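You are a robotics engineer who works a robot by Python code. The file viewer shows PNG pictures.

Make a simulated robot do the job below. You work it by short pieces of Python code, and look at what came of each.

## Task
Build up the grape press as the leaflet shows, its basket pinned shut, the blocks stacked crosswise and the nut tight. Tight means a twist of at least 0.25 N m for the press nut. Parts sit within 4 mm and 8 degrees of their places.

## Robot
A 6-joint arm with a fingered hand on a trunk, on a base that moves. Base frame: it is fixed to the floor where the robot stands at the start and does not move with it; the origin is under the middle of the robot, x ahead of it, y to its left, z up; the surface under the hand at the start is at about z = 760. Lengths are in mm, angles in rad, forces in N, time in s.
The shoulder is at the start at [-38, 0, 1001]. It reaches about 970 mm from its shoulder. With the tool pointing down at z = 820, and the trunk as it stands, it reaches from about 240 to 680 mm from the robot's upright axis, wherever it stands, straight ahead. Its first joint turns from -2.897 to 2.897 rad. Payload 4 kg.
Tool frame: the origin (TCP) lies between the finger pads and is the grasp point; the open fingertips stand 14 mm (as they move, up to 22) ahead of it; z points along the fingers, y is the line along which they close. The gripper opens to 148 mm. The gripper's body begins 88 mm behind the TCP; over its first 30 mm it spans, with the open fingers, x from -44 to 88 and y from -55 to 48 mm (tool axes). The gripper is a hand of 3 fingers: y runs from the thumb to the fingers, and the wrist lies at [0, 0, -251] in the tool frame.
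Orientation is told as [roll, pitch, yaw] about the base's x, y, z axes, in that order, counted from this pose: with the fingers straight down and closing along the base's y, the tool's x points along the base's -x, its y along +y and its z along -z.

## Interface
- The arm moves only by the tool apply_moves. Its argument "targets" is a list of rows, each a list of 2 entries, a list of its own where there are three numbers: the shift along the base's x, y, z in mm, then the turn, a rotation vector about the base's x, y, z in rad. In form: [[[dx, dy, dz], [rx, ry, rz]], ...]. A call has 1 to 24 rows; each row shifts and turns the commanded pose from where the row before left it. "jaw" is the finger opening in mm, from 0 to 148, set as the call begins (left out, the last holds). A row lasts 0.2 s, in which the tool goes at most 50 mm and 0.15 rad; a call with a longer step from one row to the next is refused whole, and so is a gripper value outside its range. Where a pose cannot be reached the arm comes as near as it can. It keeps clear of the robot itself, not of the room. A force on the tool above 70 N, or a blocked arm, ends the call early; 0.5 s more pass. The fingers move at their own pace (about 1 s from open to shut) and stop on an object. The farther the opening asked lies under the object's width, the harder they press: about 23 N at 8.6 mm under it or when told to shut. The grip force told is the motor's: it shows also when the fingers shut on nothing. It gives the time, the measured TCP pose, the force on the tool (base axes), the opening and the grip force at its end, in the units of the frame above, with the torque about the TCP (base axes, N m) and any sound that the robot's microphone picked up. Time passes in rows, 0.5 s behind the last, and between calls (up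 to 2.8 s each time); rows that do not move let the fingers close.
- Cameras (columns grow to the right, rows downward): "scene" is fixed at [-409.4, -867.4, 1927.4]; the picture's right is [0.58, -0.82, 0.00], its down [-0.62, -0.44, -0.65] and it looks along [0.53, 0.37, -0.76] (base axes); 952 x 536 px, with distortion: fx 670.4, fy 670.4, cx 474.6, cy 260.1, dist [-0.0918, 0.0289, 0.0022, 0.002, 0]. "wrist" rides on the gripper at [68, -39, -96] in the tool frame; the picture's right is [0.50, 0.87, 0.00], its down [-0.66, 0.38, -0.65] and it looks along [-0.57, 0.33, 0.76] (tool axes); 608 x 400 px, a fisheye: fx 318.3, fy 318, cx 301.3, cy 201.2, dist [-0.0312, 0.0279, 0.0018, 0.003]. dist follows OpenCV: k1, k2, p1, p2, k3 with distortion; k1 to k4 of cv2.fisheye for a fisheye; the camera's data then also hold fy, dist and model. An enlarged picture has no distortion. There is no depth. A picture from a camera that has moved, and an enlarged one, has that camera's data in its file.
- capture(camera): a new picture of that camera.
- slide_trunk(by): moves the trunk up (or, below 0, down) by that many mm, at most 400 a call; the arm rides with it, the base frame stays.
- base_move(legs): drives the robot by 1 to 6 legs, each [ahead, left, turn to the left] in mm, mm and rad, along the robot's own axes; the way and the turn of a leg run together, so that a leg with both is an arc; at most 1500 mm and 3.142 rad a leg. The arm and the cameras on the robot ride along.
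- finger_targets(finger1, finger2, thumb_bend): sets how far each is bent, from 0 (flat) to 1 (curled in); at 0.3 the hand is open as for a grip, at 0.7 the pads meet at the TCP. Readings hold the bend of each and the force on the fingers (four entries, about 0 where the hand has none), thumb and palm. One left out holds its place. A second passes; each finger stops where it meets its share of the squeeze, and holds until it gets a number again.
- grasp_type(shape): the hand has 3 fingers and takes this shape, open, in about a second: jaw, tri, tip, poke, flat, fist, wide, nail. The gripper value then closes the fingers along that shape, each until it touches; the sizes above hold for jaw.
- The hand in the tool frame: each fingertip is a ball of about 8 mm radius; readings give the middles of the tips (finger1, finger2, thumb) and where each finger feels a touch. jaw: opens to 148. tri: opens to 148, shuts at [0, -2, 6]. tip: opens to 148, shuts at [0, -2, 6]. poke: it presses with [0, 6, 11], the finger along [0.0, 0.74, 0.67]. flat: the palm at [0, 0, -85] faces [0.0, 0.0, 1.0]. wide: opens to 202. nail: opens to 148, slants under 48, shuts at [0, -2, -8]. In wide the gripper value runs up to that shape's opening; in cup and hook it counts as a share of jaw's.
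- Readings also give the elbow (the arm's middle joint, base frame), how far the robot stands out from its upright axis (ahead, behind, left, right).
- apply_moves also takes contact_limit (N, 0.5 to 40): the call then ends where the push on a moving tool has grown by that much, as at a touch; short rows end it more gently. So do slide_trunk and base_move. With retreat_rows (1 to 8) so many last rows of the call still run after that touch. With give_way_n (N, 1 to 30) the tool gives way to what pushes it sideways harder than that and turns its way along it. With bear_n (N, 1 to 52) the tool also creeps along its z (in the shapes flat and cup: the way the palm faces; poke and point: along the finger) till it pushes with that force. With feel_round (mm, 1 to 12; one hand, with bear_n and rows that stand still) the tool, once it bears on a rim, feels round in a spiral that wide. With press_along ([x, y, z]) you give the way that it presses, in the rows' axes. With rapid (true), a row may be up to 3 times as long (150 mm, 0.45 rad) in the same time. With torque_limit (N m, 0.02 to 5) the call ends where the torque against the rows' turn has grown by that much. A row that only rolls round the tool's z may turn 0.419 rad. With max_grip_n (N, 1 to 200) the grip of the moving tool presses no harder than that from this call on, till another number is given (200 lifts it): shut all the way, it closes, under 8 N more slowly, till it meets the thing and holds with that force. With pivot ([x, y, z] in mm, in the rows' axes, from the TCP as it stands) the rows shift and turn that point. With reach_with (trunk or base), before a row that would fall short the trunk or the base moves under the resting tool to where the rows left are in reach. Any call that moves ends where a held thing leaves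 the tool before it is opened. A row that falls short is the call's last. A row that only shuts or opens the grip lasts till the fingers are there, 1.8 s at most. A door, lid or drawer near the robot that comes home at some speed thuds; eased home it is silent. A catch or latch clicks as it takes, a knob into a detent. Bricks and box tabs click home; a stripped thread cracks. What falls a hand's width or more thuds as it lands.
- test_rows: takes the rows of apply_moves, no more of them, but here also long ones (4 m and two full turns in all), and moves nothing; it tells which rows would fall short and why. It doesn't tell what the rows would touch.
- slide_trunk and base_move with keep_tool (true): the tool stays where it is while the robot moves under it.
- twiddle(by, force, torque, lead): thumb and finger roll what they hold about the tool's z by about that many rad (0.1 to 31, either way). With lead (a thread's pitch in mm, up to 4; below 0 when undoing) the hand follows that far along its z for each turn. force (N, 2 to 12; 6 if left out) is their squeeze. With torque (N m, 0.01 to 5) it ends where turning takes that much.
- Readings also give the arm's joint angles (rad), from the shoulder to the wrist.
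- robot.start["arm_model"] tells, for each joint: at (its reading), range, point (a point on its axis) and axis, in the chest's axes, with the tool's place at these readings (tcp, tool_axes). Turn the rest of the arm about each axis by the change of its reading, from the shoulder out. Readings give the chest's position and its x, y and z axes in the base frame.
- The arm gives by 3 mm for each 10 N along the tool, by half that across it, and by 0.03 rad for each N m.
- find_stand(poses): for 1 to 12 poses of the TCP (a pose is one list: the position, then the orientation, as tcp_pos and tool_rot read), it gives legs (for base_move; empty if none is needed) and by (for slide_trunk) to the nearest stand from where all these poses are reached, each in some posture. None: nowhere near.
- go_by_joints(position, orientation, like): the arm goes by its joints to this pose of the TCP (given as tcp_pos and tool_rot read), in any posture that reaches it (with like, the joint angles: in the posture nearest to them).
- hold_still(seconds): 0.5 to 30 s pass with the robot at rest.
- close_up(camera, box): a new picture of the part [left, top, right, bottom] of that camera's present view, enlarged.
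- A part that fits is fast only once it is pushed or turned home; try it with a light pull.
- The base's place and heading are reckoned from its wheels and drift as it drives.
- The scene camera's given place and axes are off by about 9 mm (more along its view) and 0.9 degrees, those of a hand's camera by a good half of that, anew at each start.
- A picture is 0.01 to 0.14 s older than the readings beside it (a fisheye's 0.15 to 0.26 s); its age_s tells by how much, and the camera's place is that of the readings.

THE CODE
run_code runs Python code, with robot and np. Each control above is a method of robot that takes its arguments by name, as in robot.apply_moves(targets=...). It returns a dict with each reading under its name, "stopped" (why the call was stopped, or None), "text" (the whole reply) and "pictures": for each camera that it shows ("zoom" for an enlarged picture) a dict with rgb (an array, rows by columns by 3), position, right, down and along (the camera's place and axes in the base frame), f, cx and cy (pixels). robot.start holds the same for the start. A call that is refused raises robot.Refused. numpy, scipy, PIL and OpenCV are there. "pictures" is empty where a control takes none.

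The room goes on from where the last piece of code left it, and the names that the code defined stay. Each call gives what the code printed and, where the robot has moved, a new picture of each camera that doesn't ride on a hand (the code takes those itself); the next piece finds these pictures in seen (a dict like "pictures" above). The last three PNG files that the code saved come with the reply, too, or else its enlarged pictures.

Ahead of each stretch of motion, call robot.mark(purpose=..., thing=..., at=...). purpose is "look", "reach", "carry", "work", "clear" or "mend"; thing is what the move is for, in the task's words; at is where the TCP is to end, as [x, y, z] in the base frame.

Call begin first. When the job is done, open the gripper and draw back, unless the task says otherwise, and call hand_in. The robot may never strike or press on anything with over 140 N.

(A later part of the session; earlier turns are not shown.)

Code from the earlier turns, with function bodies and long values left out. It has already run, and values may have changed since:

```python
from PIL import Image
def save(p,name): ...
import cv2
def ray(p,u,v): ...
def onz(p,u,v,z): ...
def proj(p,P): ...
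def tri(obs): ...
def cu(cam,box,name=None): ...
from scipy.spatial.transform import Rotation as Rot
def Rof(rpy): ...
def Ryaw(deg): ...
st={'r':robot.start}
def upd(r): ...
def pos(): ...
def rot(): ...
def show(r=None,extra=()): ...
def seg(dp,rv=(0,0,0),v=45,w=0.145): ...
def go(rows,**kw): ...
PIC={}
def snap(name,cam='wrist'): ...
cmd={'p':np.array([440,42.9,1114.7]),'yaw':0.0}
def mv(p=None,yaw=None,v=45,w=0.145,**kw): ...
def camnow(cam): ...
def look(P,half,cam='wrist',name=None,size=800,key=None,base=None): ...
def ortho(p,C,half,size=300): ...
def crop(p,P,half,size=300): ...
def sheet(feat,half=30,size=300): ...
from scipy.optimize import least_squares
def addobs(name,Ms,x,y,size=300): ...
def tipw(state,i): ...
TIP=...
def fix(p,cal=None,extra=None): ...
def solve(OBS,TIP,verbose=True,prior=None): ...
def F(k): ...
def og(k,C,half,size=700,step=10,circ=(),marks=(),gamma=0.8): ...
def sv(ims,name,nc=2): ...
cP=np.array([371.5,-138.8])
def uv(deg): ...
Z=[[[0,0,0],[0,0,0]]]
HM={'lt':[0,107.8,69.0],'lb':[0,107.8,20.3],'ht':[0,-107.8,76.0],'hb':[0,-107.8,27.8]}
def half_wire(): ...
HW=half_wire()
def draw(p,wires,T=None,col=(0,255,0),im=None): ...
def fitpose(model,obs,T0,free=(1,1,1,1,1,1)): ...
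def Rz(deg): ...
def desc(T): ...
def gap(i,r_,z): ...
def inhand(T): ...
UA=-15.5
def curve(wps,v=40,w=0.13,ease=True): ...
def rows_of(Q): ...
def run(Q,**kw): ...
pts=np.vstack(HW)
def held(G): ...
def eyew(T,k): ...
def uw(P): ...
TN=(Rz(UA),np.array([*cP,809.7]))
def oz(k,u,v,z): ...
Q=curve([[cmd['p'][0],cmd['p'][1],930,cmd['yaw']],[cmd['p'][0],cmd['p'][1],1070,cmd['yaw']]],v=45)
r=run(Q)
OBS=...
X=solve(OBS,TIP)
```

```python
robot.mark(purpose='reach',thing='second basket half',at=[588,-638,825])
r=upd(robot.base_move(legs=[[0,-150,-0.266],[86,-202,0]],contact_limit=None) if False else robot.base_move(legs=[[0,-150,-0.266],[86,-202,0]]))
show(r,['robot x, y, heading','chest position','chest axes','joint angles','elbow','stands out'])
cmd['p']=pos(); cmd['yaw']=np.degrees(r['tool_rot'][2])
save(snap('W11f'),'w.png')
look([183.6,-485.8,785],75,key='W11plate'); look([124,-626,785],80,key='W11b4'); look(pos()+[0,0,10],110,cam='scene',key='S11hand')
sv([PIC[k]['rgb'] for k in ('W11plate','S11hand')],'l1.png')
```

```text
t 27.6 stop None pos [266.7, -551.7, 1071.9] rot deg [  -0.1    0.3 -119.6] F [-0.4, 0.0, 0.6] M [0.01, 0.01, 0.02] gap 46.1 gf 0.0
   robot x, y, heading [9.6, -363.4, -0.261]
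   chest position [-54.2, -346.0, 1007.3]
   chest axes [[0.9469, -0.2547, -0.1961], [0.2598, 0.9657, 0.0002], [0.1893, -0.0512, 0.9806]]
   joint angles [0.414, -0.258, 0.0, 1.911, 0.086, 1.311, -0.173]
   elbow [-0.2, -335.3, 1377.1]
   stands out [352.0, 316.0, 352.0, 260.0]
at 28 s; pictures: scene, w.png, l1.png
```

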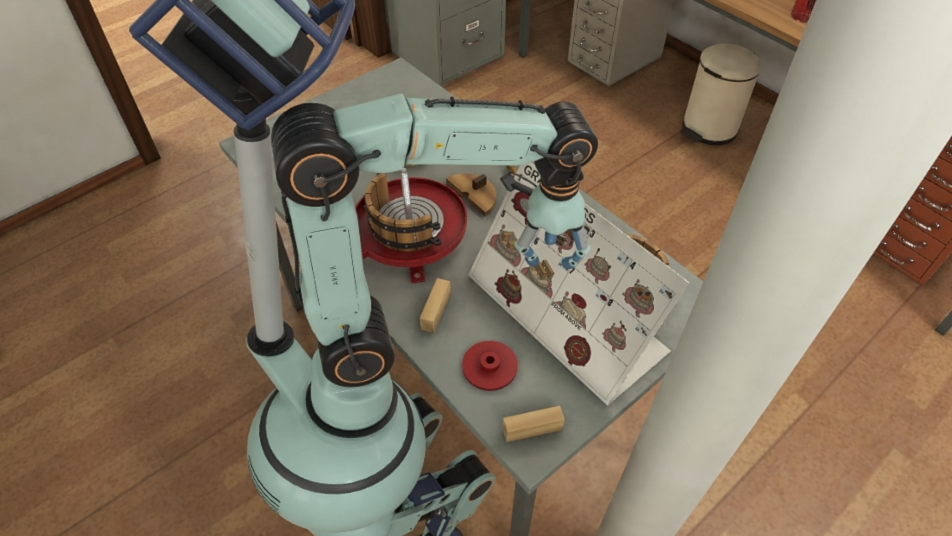

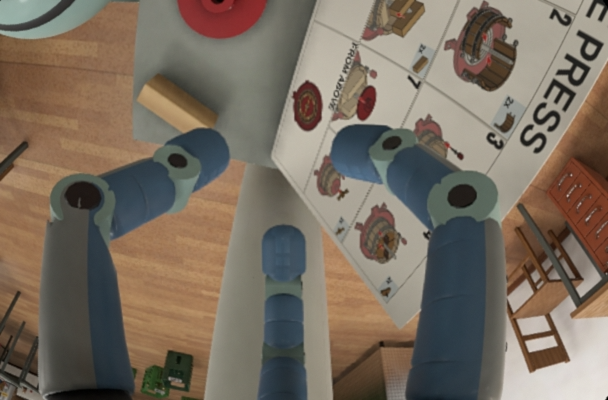

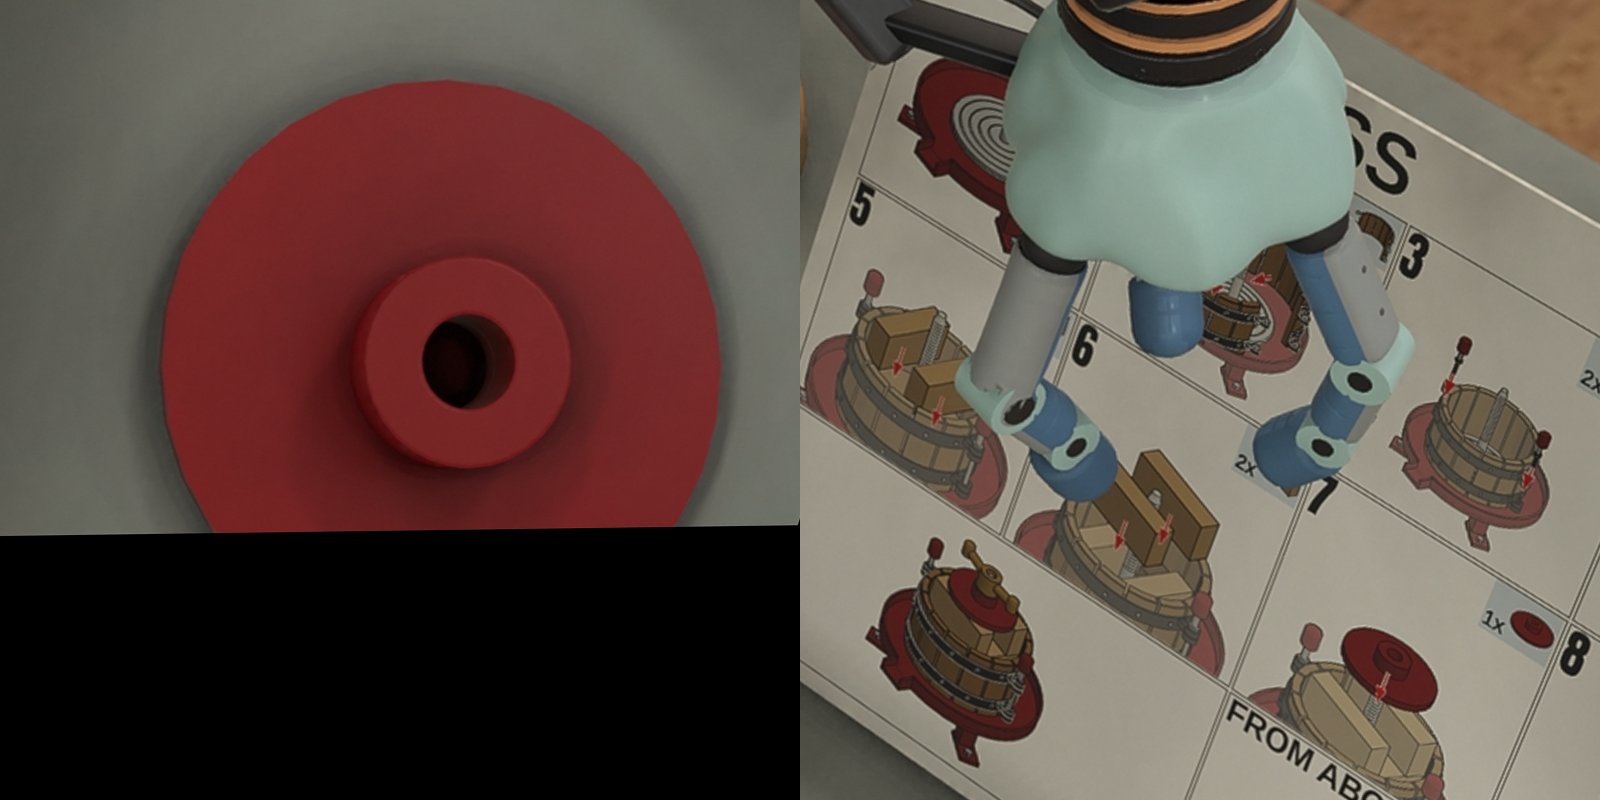

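```python
DR={0:np.zeros(4),1:np.zeros(4)}; stand={'id':1}
def stand_of(p):
    if 'stand' in p['state']: return p['state']['stand']
    return 0 if abs(p['state']['robot x, y, heading'][1])<20 else 1
def d_apply(D,P): return Rz(D[3])@(np.array(P,float)-[400,-300,0])+[400,-300,0]+D[:3]
def d_inv(D,P): return Rz(-D[3])@(np.array(P,float)-[400,-300,0]-D[:3])+[400,-300,0]
fix0=fix
def fix(p,cal=None,extra=None,D=None):
    q=fix0(p,cal,extra)
    if p.get('cam','wrist')!='scene':
        D=DR[stand_of(p)] if D is None else D
        for k in ('right','down','along'): q[k]=Rz(D[3])@q[k]
        q['position']=d_apply(D,q['position'])
    return q
def register(obs,tips=(),sid=None,zfree=True):
    sid=stand['id'] if sid is None else sid
    def res(D):
        out=[]
        for P,v,x,y in obs:
            P=X[P] if isinstance(P,str) else np.array(P,float)
            o,d=ray(fix(PIC[v],D=D),x,y); e=P-o; out+=list(e-d*(e@d))
        for v,i,x,y in tips:
            o,d=ray(F(v),x,y); e=d_apply(D,tipw(PIC[v]['state'],i))-o; out+=list(0.4*(e-d*(e@d)))
        return np.r_[out,D[2]*(0.5 if zfree else 50),0,0]
    s=least_squares(res,DR[sid]); DR[sid]=s.x
    print('drift',s.x.round(2),'resid',np.linalg.norm(s.fun.reshape(-1,3),axis=1).round(1))
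register([('plate','W11plate',468,361)],[('S11hand',2,282,465),('S11hand',1,486,451),('S11hand',0,366,323)])
look(d_inv(DR[1],[239,-721,762]),40,key='W11br'); look(d_inv(DR[1],[385,-760,1021]),40,key='W11tr')
look([239,-721,762],40,cam='scene',key='Sbr'); look([385,-760,1021],40,cam='scene',key='Str')
sv([cv2.resize(PIC[k]['rgb'],(500,500)) for k in ('W11br','W11tr','W11b4','Sbr','Str','Sb4')],'l1.png',3)
```

```text
drift [ 6.61  1.5   0.45 -1.42] resid [0.3 0.6 1.1 1.  0.2]
at 28 s; pictures: l1.png
```

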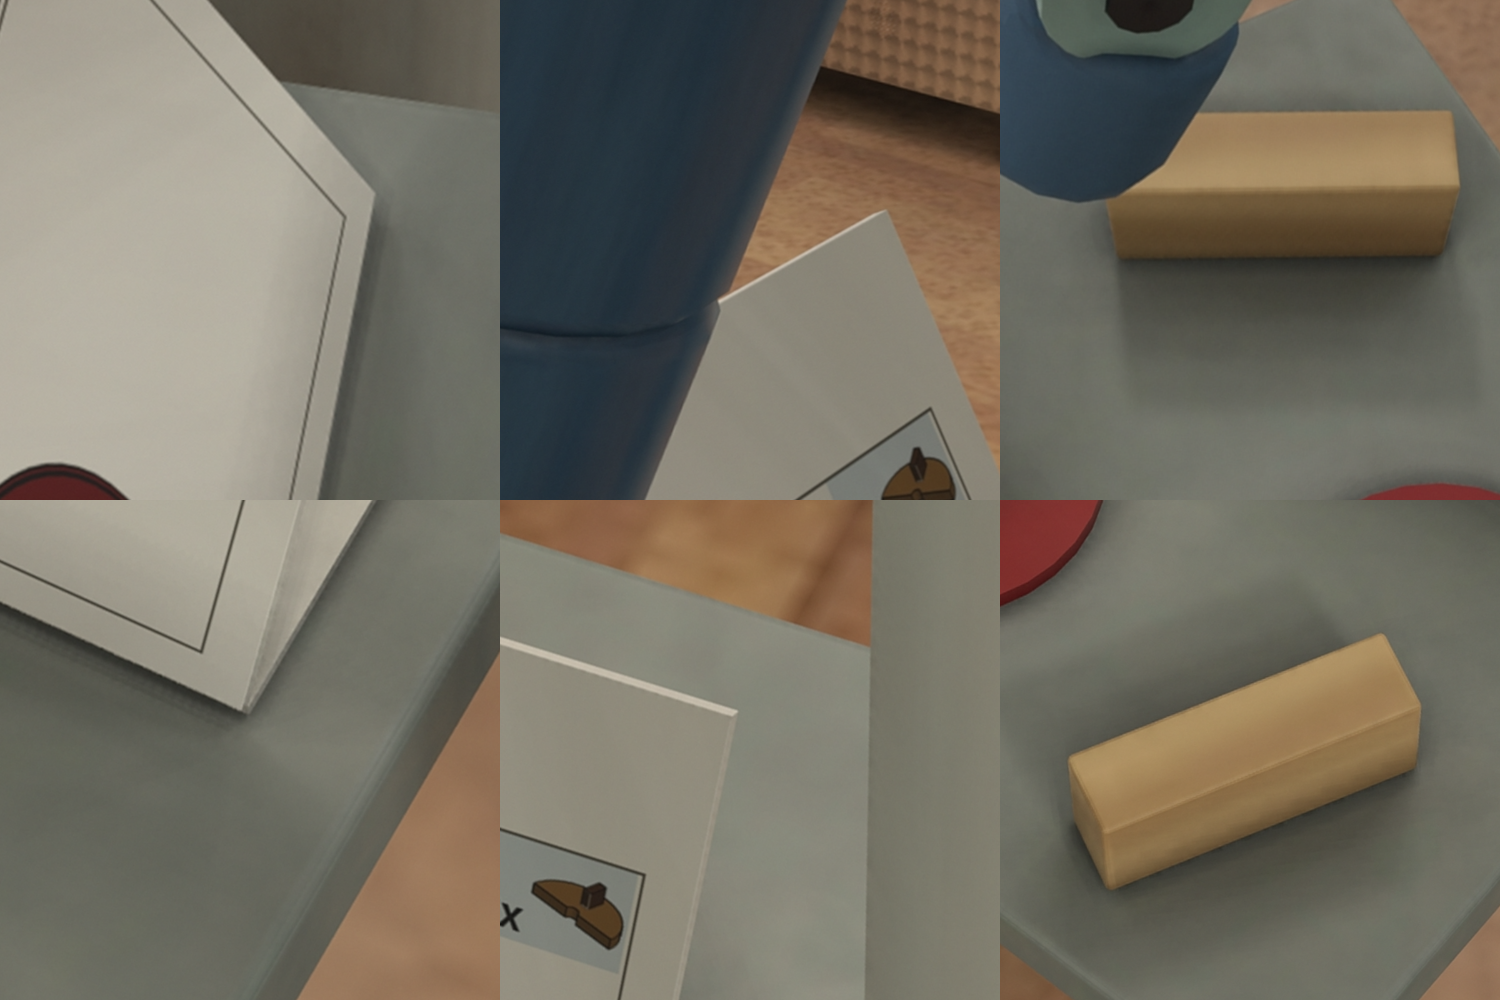

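```python
def register(obs,tips=(),pairs=(),sid=None):
    sid=stand['id'] if sid is None else sid
    def res(D):
        out=[]
        for P,v,x,y in obs:
            P=X[P] if isinstance(P,str) else np.array(P,float)
            o,d=ray(fix(PIC[v],D=D),x,y); e=P-o; out+=list(e-d*(e@d))
        for v,i,x,y in tips:
            o,d=ray(F(v),x,y); e=d_apply(D,tipw(PIC[v]['state'],i))-o; out+=list(0.4*(e-d*(e@d)))
        for (v,x,y),(v2,x2,y2) in pairs:
            o,d=ray(fix(PIC[v],D=D),x,y); o2,d2=ray(F(v2),x2,y2); n=np.cross(d,d2); n/=np.linalg.norm(n); out+=[(o-o2)@n,0,0]
        return np.r_[out,D[2]*0.5,0,0]
    s=least_squares(res,DR[sid]); DR[sid]=s.x
    print('drift',s.x.round(2),'resid',np.linalg.norm(s.fun.reshape(-1,3),axis=1).round(1))
k=1.6
REG=[('plate','W11plate',468,361),(oz('Sb4',69*k,259*k,804),'W11b4',459*k,187*k),(oz('Sb4',106*k,331*k,804),'W11b4',452*k,111*k)]
RTIP=[('S11hand',2,282,465),('S11hand',1,486,451),('S11hand',0,366,323)]
RPAIR=[(('W11br',345*k,216*k),('Sbr',202*k,152*k)),(('W11tr',431*k,408*k),('Str',145*k,375*k))]
register(REG,RTIP,RPAIR)
def rep(P): return d_inv(DR[stand['id']],P)
def ryaw(y): return y-DR[stand['id']][3]
def tpos(): return d_apply(DR[stand['id']],pos())
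def trot(): return Rz(DR[stand['id']][3])@rot()
def W(x,y,z,yaw): return [*rep([x,y,z]),ryaw(yaw)]
nA=uv(UA); tA=uv(UA+90)
def NT(n,t): return n*nA+t*tA
LT0=np.array([491.9,-358.4,1023.3]); LT1=np.array([385,-760,1021.])
def shoulder():
    r=st['r']; return d_apply(DR[stand['id']],np.array(r['chest position'])+30*np.array(r['chest axes'][0]))
def arm_clear(P):
    S=shoulder(); Wr=np.array(P)+[0,0,251]; c=np.linalg.norm(Wr-S); a_=(376.4**2-347.7**2+c*c)/(2*c); hh=np.sqrt(max(376.4**2-a_**2,0))
    e=(Wr-S)/c; up=np.array([0,0,1.])-e*e[2]; up/=np.linalg.norm(up); E=S+a_*e+hh*up
    L=LT0+np.linspace(0,1,60)[:,None]*(LT1-LT0); s=np.linspace(0,1,40)[:,None]
    dist=lambda A: np.linalg.norm(A[:,None]-L[None],axis=2).min()
    return round(c),round(dist(E+s*(Wr-E))),round(dist(Wr+s*(np.array(P)-Wr)))
cB=np.array([500,-616.]); gB=cB+90.5*uv(-14.4)
print(shoulder(),gB@nA,gB@tA)
Q=curve([W(*NT(560,-458),1078,-110),W(*NT(672,-458),1060,-105),W(*NT(722,-458),985,-104.4),W(*gB,925,-104.4)],v=45)
for q in Q: P=d_apply(DR[1],q[:3]); print(q.round(0),round(P[:2]@nA),arm_clear(P))
print(arm_clear([*gB,825]))
print(robot.test_rows(targets=rows_of(Q)+seg([0,0,-100]))['text'])
```

```text
drift [ 2.99  5.6  -0.57 -0.29] resid [0.6 0.4 0.5 0.7 1.4 0.8 0.  0.2 0.3]
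[ -23.07390514 -345.84865484 1000.84875478] 736.9173882155264 -458.23980260021136
[ 267. -552. 1072. -120.] 404 (478, 344, 175)
[ 287. -558. 1074. -118.] 425 (494, 336, 156)
[ 327. -570. 1077. -115.] 468 (528, 323, 118)
[ 368. -583. 1078. -113.] 510 (561, 313, 84)
[ 409. -594. 1079. -110.] 552 (595, 308, 60)
[ 449. -606. 1077. -108.] 595 (629, 305, 59)
[ 490. -617. 1070. -106.] 637 (661, 294, 80)
[ 529. -627. 1058. -105.] 677 (691, 268, 111)
[ 555. -634. 1026. -104.] 704 (701, 233, 132)
[ 572. -639.  987. -104.] 721 (703, 201, 149)
[ 583. -642.  946. -104.] 733 (702, 171, 161)
[ 586. -643.  926. -104.] 737 (700, 157, 165)
(681, 94, 165)
every row is in reach
fingertips at the last pose, as now bent (base frame): [[607.0, -621.0, 820.0], [594.0, -673.0, 820.0], [556.0, -635.0, 820.0]]
at 28 s; pictures: scene
```

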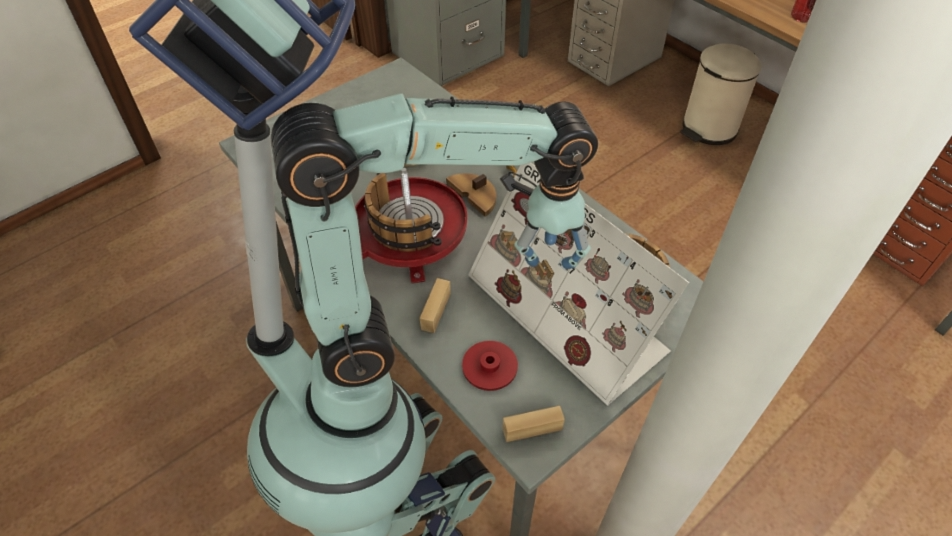

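```python
r=run(Q); show(r,['chest position','elbow','joint angles'])
def state(): 
    s={k:st['r'][k] for k in ('tcp_pos','tool_rot','fingertips','robot x, y, heading')}; s['stand']=stand['id']; return s
_look=look
def look(P,half,cam='wrist',name=None,size=800,key=None):
    v=_look(rep(P) if cam=='wrist' else P,half,cam,name,size,key); v['state']=state(); return v
def snap(name):
    p=robot.capture(camera='wrist')['pictures']['wrist']; p['state']=state(); p['cam']='wrist'; PIC[name]=p; return p
TB=(Rz(165.6),np.array([*cB,760.]))
snap('W12f'); look([540,-620,830],130,key='W12'); look(tpos()+[0,0,60],200,cam='scene',key='S12')
sv([draw(PIC['W12'],HW,TB),draw(PIC['S12'],HW,TB)],'l1.png'); Image.fromarray(draw(PIC['W12f'],HW,TB)).save('w.png')
```

```text
t 30.2 stop None pos [586.9, -643.6, 927.2] rot deg [  -0.1    0.3 -104.5] F [-0.1, 0.4, 0.4] M [-0.01, -0.02, 0.03] gap 46.1 gf 0.1
   chest position [-54.1, -346.0, 1007.3]
   elbow [271.6, -492.5, 1184.0]
   joint angles [0.195, 0.771, 0.0, 0.73, 0.044, 1.452, -0.208]
   > joints allow a turn about the tool's z of: [3.142, -2.793]
at 30 s; pictures: scene, l1.png, w.png
```

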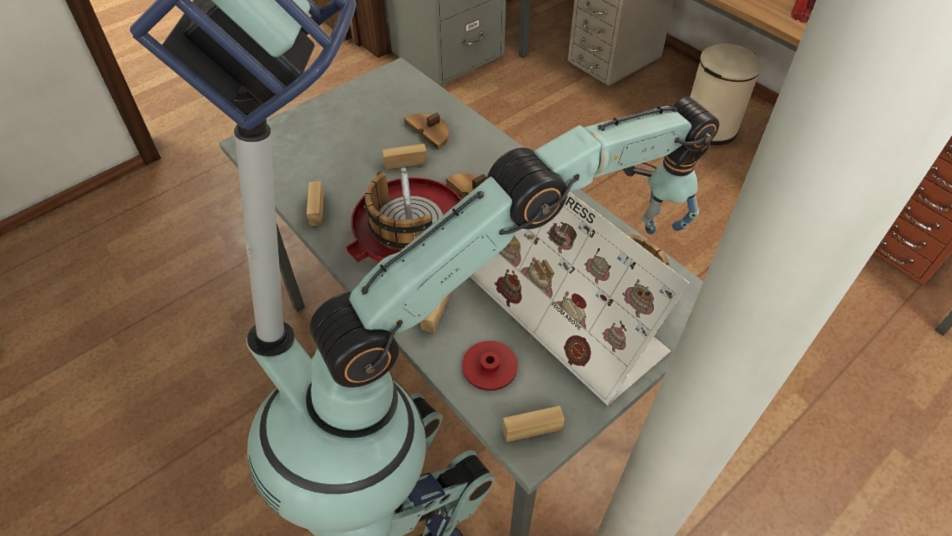

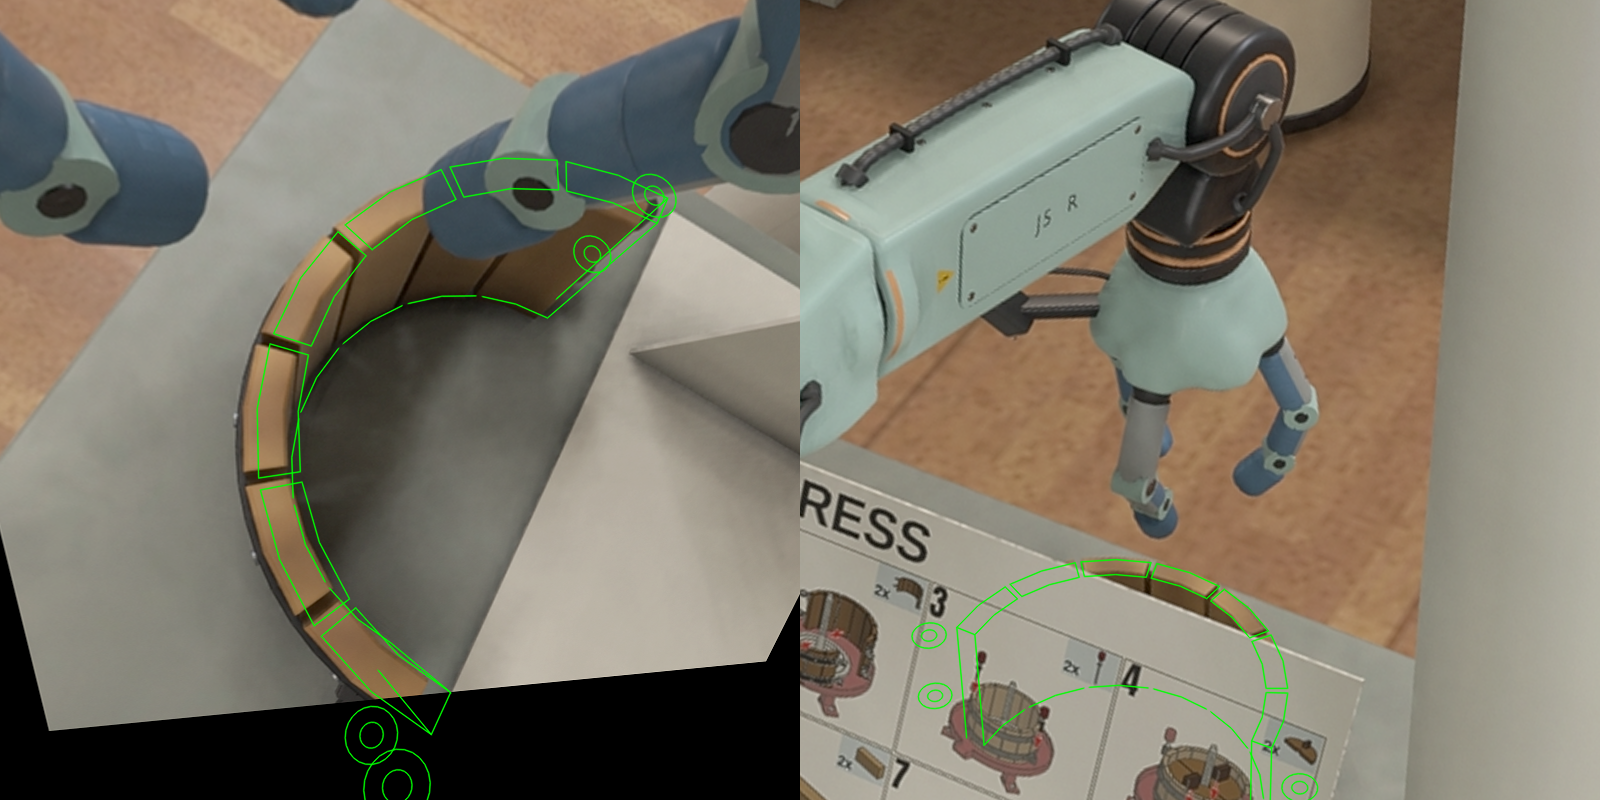

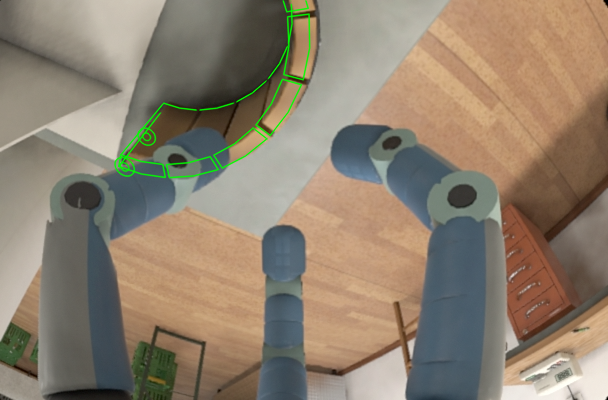

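```python
H_=89.5
obs=[(gap(6,91,H_),'W12',309,623),(gap(6,80,H_),'W12',338,597),(gap(5,91,H_),'W12',245,478),(gap(5,80,H_),'W12',286,473),(gap(4,91,H_),'W12',263,337),(gap(4,80,H_),'W12',302,351),(gap(3,91,H_),'W12',335,229),(gap(3,80,H_),'W12',364,254),([*(80*uv(91)),1],'W12',547,317),(gap(1,80,1),'W12',478,295),(gap(2,80,1),'W12',401,303)]
TB=fitpose(HM,obs,TB,free=(0,0,1,1,1,0)); desc(TB)
yB=Rot.from_matrix(TB[0]).as_euler('ZYX',degrees=True)[0]-180
gB=TB[1][:2]+90.5*uv(yB); print(gB,yB)
robot.mark(purpose='reach',thing='second basket half',at=[*rep([*gB,822]).round(1)])
Q=curve([W(*gB,880,yB-90),W(*gB,822,yB-90)],v=30)
r=run(Q); show(r,['fingertips','elbow'])
if not r['stopped']:
    r=go(Z*5,jaw=0); show(r,['fingertips','finger forces'])
snap('W13f'); Image.fromarray(draw(PIC['W13f'],HW,TB)).save('w.png')
```

```text
resid [1.8 1.2 1.  1.2 0.7 1.2 1.2 1.3 1.1 0.7 0.4]
  at [ 502.3 -615.   760. ] ZYX deg [164.77   0.     0.  ]
[ 589.67110042 -638.72537161] -15.229947899697919
t 31.7 stop None pos [587.6, -643.0, 822.1] rot deg [  -0.1    0.3 -104.9] F [-0.3, -0.4, -0.2] M [-0.03, -0.01, -0.01] gap 46.1 gf 0.2
   fingertips [[26.1, 14.5, 6.2], [-27.0, 14.6, 5.9], [0.1, -30.7, 6.3]]
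   elbow [288.1, -499.4, 1158.1]
   > joints allow a turn about the tool's z of: [3.142, -2.793]
t 34.8 stop None pos [587.9, -643.4, 822.4] rot deg [  -0.1    0.3 -104.9] F [-0.4, 0.3, -0.3] M [-0.03, -0.06, 0.01] gap 13.1 gf 22.8
   fingertips [[4.2, 3.9, 5.5], [-5.8, 4.3, 4.2], [-0.1, -18.3, 4.6]]
   finger forces [0.0, 0.0, 0.0, 0.0, 21.8, 0.0]
   > mean force: [0.09, -0.06, 0.08]
   > touch: [-, -, [0.3, -12.8, 5.8]]
   > joints allow a turn about the tool's z of: [3.142, -2.793]
at 35 s; pictures: scene, w.png
```

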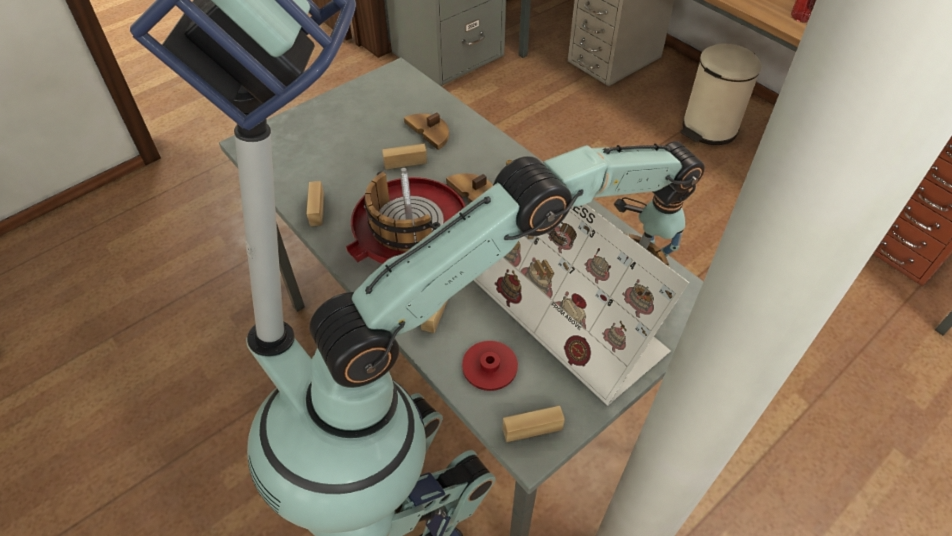

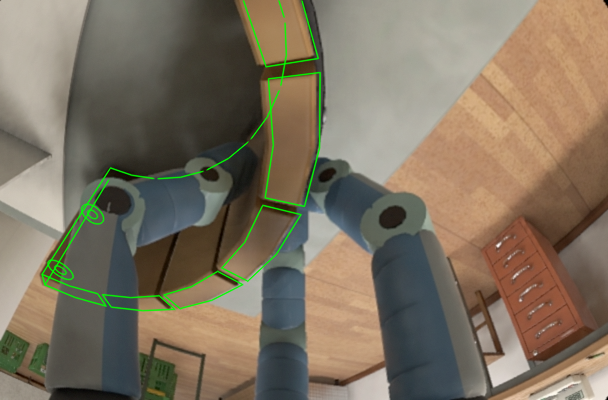

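```python
GB0=(trot().T@TB[0],trot().T@(TB[1]-tpos()))
nP,tP=cP@nA,cP@tA; print(nP,tP)
Q=curve([W(*NT(735,-456),900,-105.2),W(*NT(720,-408),966,-105.3),W(*NT(702,-260),970,-105.5),W(*NT(684,-115),968,-105.5),W(*NT(620,-48),957,-105.5),W(*NT(545,tP),930,-105.5),W(*NT(nP+90.5+21,tP),903,-105.5)],v=40)
droop=Rot.from_rotvec(np.radians(6)*np.array([0,1,0])).as_matrix()
ptsd=(pts-[-85.5,0,56])@droop.T+[-85.5,0,56]
LP=np.array([LT0+s*(LT1-LT0)+k*(np.array([348.3,-319.2,762])-LT0) for s in np.linspace(0,1,30) for k in np.linspace(0,1,25)])
for q in Q:
    P0=d_apply(DR[1],q[:3]); P=(ptsd@GB0[0].T+GB0[1])@Ryaw(q[3]+DR[1][3]).T+P0
    dp=min(np.linalg.norm(P-X[k],axis=1).min() for k in ('pin1','pin2'))
    print(q.round(0),arm_clear(P0),'leaf',np.linalg.norm(P[:,None]-LP[None],axis=2).min().round(0),'pins',dp.round(0),'zmin',P[:,2].min().round(0))
print(robot.test_rows(targets=rows_of(Q)[:24])['text'],len(Q))
```

```text
395.08139996666546 -34.47285019228441
[ 588. -643.  823. -105.] (683, 91, 167) leaf 154.0 pins 99.0 zmin 751.0
[ 588. -643.  842. -105.] (684, 104, 166) leaf 144.0 pins 90.0 zmin 770.0
[ 586. -642.  880. -105.] (688, 130, 164) leaf 124.0 pins 85.0 zmin 808.0
[ 585. -636.  917. -105.] (693, 155, 161) leaf 103.0 pins 79.0 zmin 846.0
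[ 584. -617.  949. -105.] (693, 180, 155) leaf 82.0 pins 67.0 zmin 878.0
[ 583. -584.  967. -105.] (686, 198, 147) leaf 66.0 pins 57.0 zmin 896.0
[ 587. -547.  969. -105.] (679, 203, 141) leaf 60.0 pins 33.0 zmin 897.0
[ 593. -509.  970. -105.] (675, 205, 138) leaf 57.0 pins 26.0 zmin 898.0
[ 600. -472.  970. -105.] (674, 206, 135) leaf 54.0 pins 27.0 zmin 899.0
[ 606. -434.  971. -105.] (674, 205, 131) leaf 50.0 pins 38.0 zmin 899.0
[ 613. -396.  970. -105.] (677, 204, 128) leaf 48.0 pins 37.0 zmin 899.0
[ 619. -359.  970. -105.] (681, 201, 130) leaf 46.0 pins 28.0 zmin 898.0
[ 624. -321.  969. -105.] (687, 201, 142) leaf 42.0 pins 27.0 zmin 898.0
[ 623. -283.  968. -105.] (688, 207, 156) leaf 37.0 pins 47.0 zmin 896.0
[ 608. -249.  964. -105.] (677, 220, 165) leaf 34.0 pins 80.0 zmin 893.0
[ 585. -220.  959. -105.] (659, 233, 173) leaf 47.0 pins 113.0 zmin 887.0
[ 554. -200.  949. -105.] (632, 240, 176) leaf 59.0 pins 142.0 zmin 877.0
[ 521. -187.  935. -105.] (601, 240, 180) leaf 65.0 pins 169.0 zmin 863.0
[ 490. -177.  916. -105.] (569, 235, 186) leaf 74.0 pins 196.0 zmin 844.0
[ 475. -174.  904. -105.] (554, 231, 190) leaf 77.0 pins 209.0 zmin 832.0
every row is in reach
fingertips at the last pose, as now bent (base frame): [[480.0, -171.0, 899.0], [478.0, -180.0, 899.0], [458.0, -169.0, 899.0]] 20
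at 35 s; pictures: scene
```

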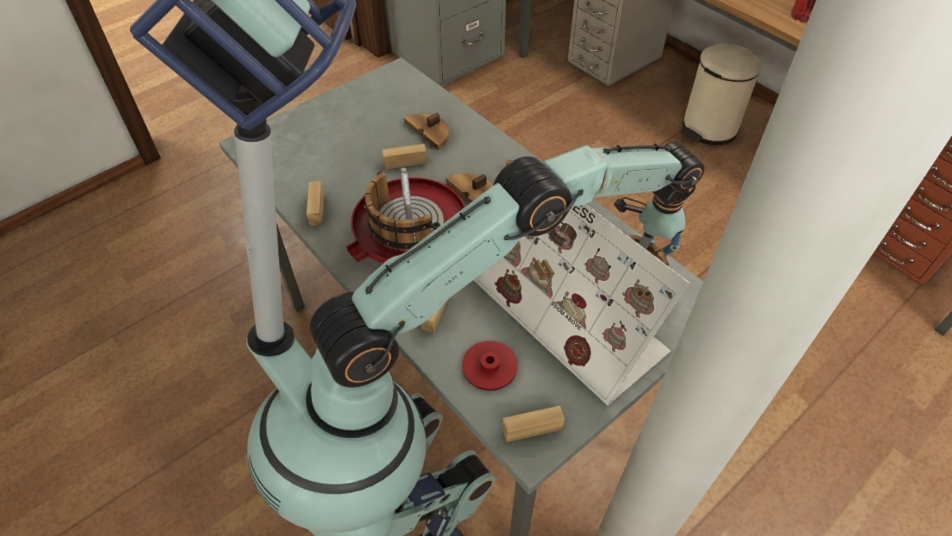

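```python
robot.mark(purpose='carry',thing='second basket half',at=[*rep([*(cP+90.5*nA),871]).round(1)])
Q=curve([W(*NT(737,-458),860,-105.2),W(*NT(733,-454),915,-105.2)],v=30)
r=run(Q); show(r,['fingertips','finger forces'])
def heldT(G): return trot()@G[0],trot()@G[1]+tpos()
def inhand(T): return trot().T@T[0],trot().T@(T[1]-tpos())
T=heldT(GB0)
snap('W14f'); look(T[1]+[50,-20,60],110,key='W14'); look(T[1]+[30,-10,60],130,cam='scene',key='S14')
sv([draw(PIC['W14'],HW,T),draw(PIC['S14'],HW,T)],'l1.png'); Image.fromarray(draw(PIC['W14f'],HW,T)).save('w.png')
```

```text
t 36.9 stop None pos [583.6, -637.4, 916.9] rot deg [   0.2    0.2 -105. ] F [-0.5, 0.5, -2.9] M [-0.04, -0.13, 0.02] gap 12.7 gf 22.8
   fingertips [[2.8, 4.2, 5.4], [-7.2, 4.3, 4.2], [-0.1, -18.3, 4.6]]
   finger forces [0.1, 0.0, 0.0, 0.1, 21.1, 0.0]
   > touch: [-, -, [0.7, -14.0, 5.8]]
   > joints allow a turn about the tool's z of: [3.142, -2.793]
at 37 s; pictures: scene, l1.png, w.png
```

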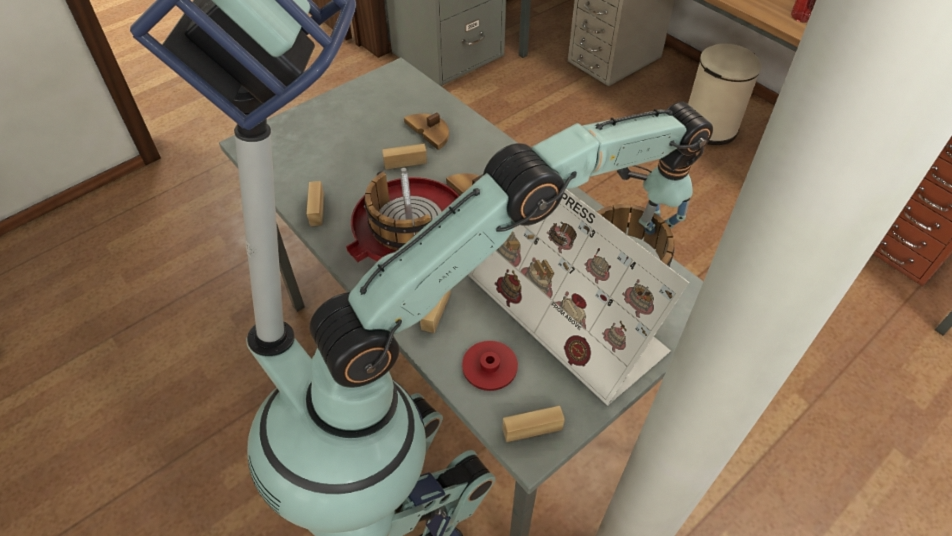

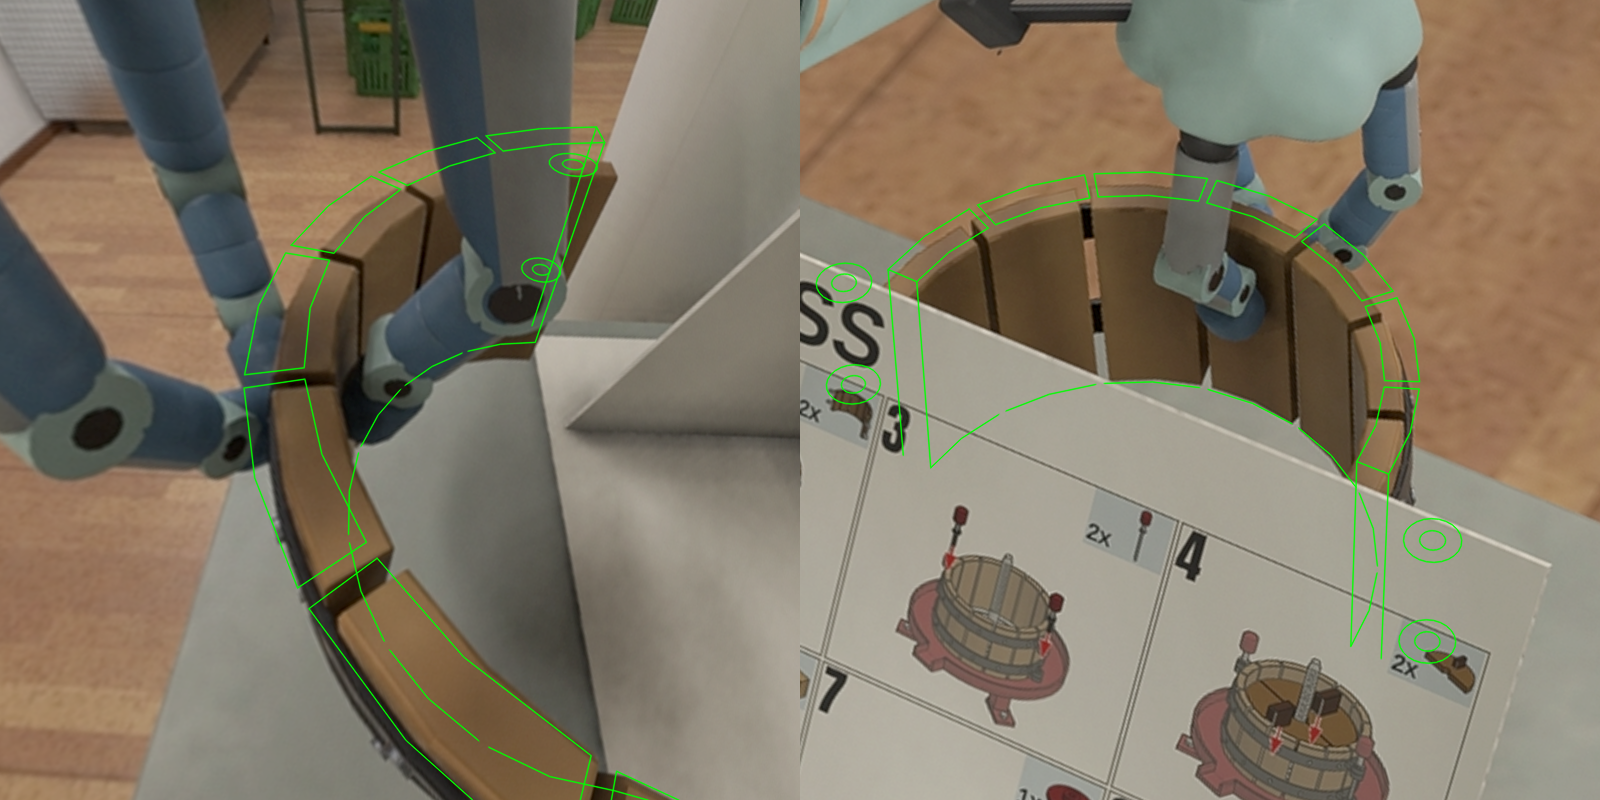

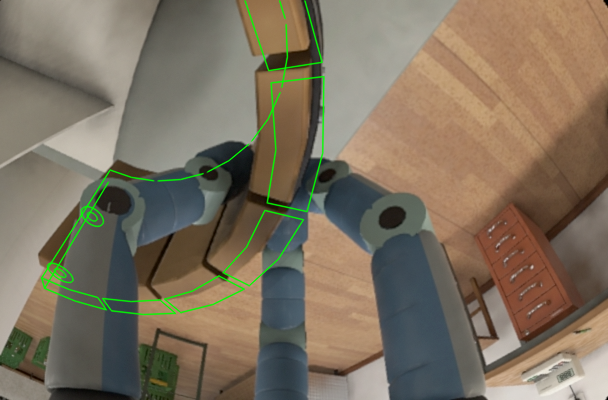

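```python
obs=[(gap(4,91,H_),'W14',274,381),(gap(4,80,H_),'W14',333,376),(gap(5,91,H_),'W14',335,612),(gap(5,80,H_),'W14',399,562),(gap(3,91,H_),'W14',315,256),(gap(3,80,H_),'W14',357,262),([*(80*uv(91)),H_],'W14',616,176),([*(80*uv(91)),1],'W14',532,357),
(gap(5,80,H_),'S14',288,205),(gap(6,80,H_),'S14',188,236),(gap(3,80,H_),'S14',492,256),(gap(2,80,H_),'S14',550,323),(gap(1,80,H_),'S14',567,418),(gap(4,80,1),'S14',408,372),(gap(3,80,1),'S14',498,415)]
T=fitpose(HM,obs,T); desc(T); GB=inhand(T); print(GB[1])
sv([draw(PIC['W14'],HW,T),draw(PIC['S14'],HW,T)],'l1.png')
Q=curve([W(*NT(720,-410),976,-105.3),W(*NT(704,-260),980,-105.5),W(*NT(688,-110),977,-105.5),W(*NT(625,-44),964,-105.5),W(*NT(555,tP),935,-105.5),W(*NT(nP+90.5+22,tP),912,-105.5)],v=40)
for q in Q:
    P0=d_apply(DR[1],q[:3]); P=(pts@GB[0].T+GB[1])@Ryaw(q[3]+DR[1][3]).T+P0
    dp=min(np.linalg.norm(P-X[k],axis=1).min() for k in ('pin1','pin2'))
    print(q.round(0),arm_clear(P0),'leaf',np.linalg.norm(P[:,None]-LP[None],axis=2).min().round(0),'pins',dp.round(0),'zmin',P[:,2].min().round(0))
print(robot.test_rows(targets=rows_of(Q)[:24])['text'],len(Q))
```

```text
resid [1.  0.5 1.6 0.7 1.8 0.4 1.3 2.2 0.7 1.7 1.4 0.3 2.2 2.1 1.3]
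  at [ 503.5 -606.6  845.2] ZYX deg [162.64   6.26  -0.8 ]
[  3.55871603 -85.63099729  70.81845244]
[ 584. -638.  916. -105.] (692, 155, 161) leaf 100.0 pins 78.0 zmin 843.0
[ 583. -630.  933. -105.] (693, 167, 158) leaf 89.0 pins 72.0 zmin 861.0
[ 583. -611.  965. -105.] (694, 191, 153) leaf 68.0 pins 70.0 zmin 893.0
[ 584. -577.  978. -105.] (687, 205, 145) leaf 55.0 pins 56.0 zmin 905.0
[ 589. -539.  979. -105.] (681, 210, 141) leaf 51.0 pins 38.0 zmin 907.0
[ 596. -502.  980. -105.] (679, 211, 138) leaf 48.0 pins 39.0 zmin 908.0
[ 603. -465.  980. -105.] (678, 212, 136) leaf 46.0 pins 37.0 zmin 908.0
[ 609. -428.  981. -105.] (679, 211, 132) leaf 44.0 pins 51.0 zmin 908.0
[ 617. -391.  980. -105.] (683, 209, 130) leaf 42.0 pins 40.0 zmin 908.0
[ 624. -353.  979. -105.] (689, 205, 135) leaf 40.0 pins 39.0 zmin 907.0
[ 630. -316.  978. -105.] (695, 204, 148) leaf 37.0 pins 36.0 zmin 906.0
[ 628. -278.  977. -105.] (696, 209, 163) leaf 34.0 pins 57.0 zmin 904.0
[ 613. -244.  972. -105.] (685, 223, 172) leaf 39.0 pins 89.0 zmin 900.0
[ 589. -216.  965. -105.] (666, 238, 178) leaf 55.0 pins 120.0 zmin 893.0
[ 558. -199.  953. -105.] (637, 243, 179) leaf 64.0 pins 146.0 zmin 880.0
[ 526. -188.  937. -105.] (605, 241, 180) leaf 69.0 pins 170.0 zmin 865.0
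[ 493. -178.  921. -105.] (573, 238, 186) leaf 79.0 pins 197.0 zmin 849.0
[ 476. -174.  913. -105.] (557, 236, 190) leaf 84.0 pins 211.0 zmin 840.0
every row is in reach
fingertips at the last pose, as now bent (base frame): [[481.0, -172.0, 908.0], [478.0, -182.0, 909.0], [459.0, -169.0, 908.0]] 18
at 37 s; pictures: scene, l1.png
```

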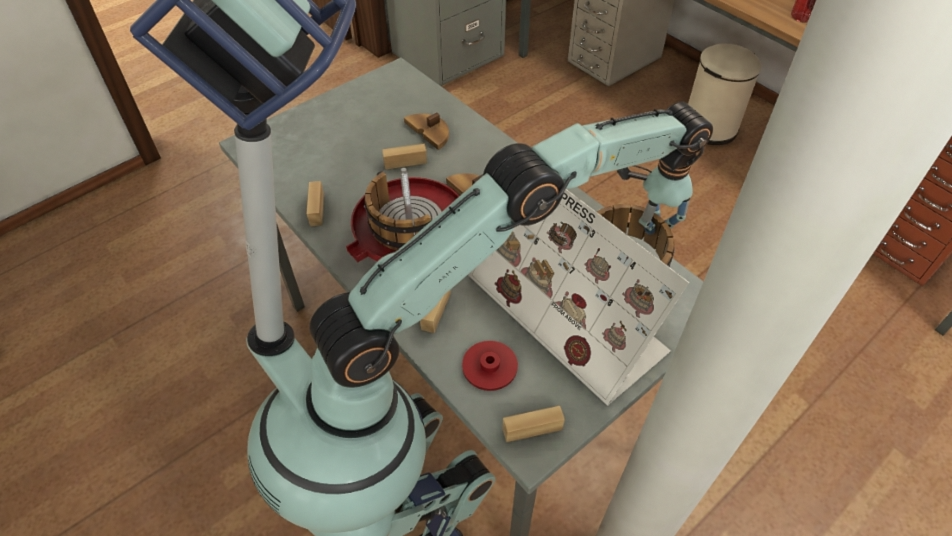

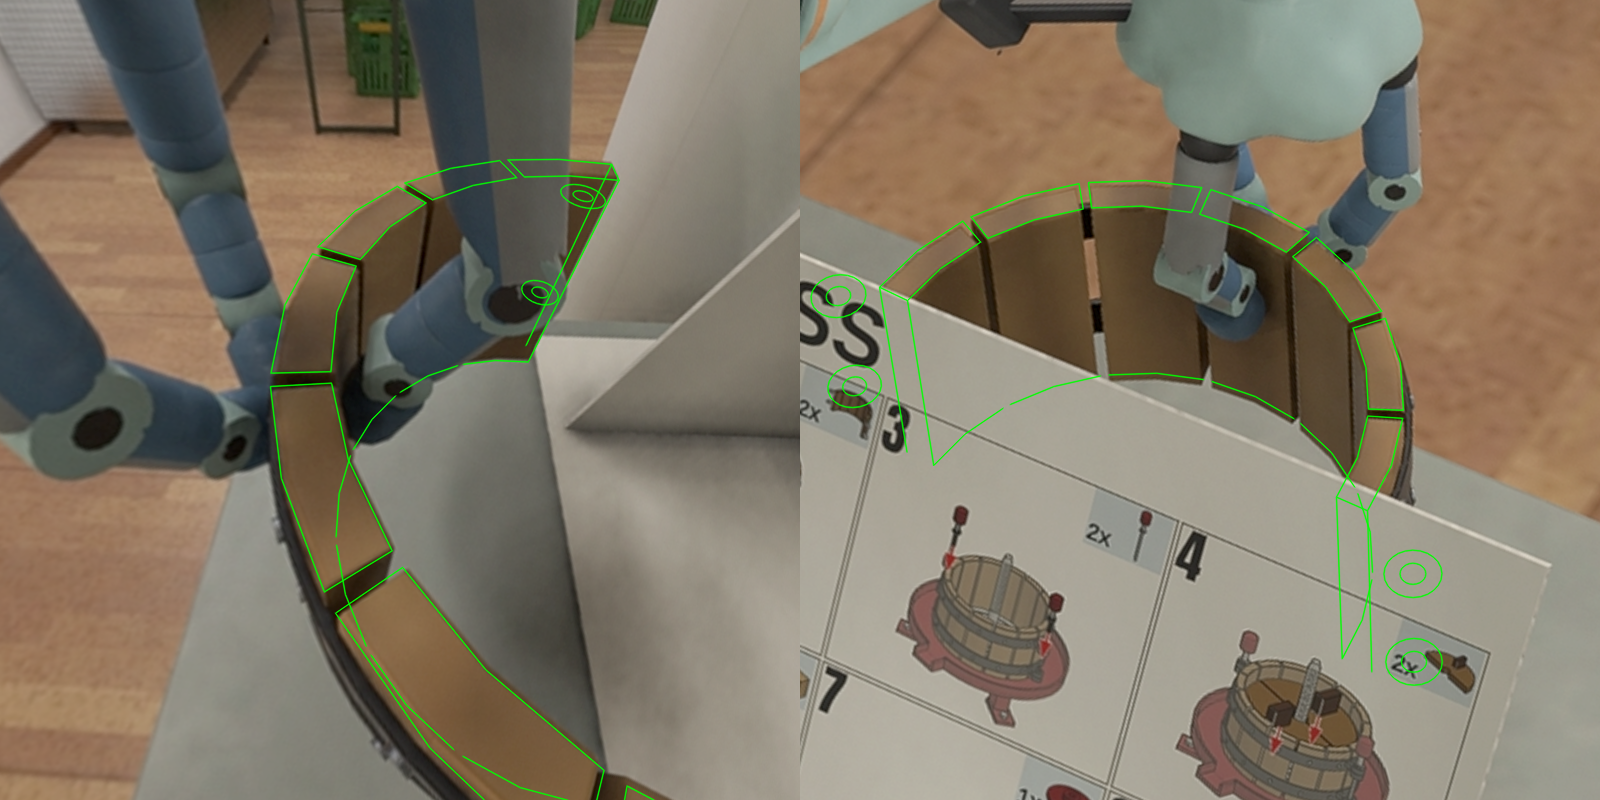

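```python
Q=curve([W(*NT(720,-410),976,-105.0),W(*NT(704,-260),980,-104.6),W(*NT(688,-110),977,-104.2),W(*NT(625,-46),964,-104),W(*NT(560,tP-3),937,-103.8),W(*NT(nP+90.5+30,tP-3),914,-103.8)],v=40)
r=run(Q); show(r,['fingertips','finger forces'])
T=heldT(GB); TA=(Rz(UA),np.array([*cP,809.7]))
snap('W15f'); look([*(cP-95*tA+15*nA),870],70,key='W15'); look([*(cP+25*nA),870],140,cam='scene',key='S15')
sv([draw(PIC['W15'],HW,TA,(255,255,0),draw(PIC['W15'],HW,T)),draw(PIC['S15'],HW,T)],'l1.png'); Image.fromarray(draw(PIC['W15f'],HW,TA,(255,255,0),draw(PIC['W15f'],HW,T))).save('w.png')
```

```text
t 40.6 stop None pos [481.3, -178.8, 914.0] rot deg [   0.1    0.  -103.5] F [-1.4, -0.4, -3.3] M [-0.03, -0.15, 0.01] gap 12.6 gf 22.7
   fingertips [[2.8, 4.2, 5.4], [-7.2, 4.3, 4.2], [-0.1, -18.3, 4.6]]
   finger forces [0.0, 0.0, 0.1, 0.0, 21.0, 0.0]
   > touch: [-, -, [-0.2, -13.7, 5.5]]
   > joints allow a turn about the tool's z of: [2.269, -3.665]
at 41 s; pictures: scene, l1.png, w.png
```

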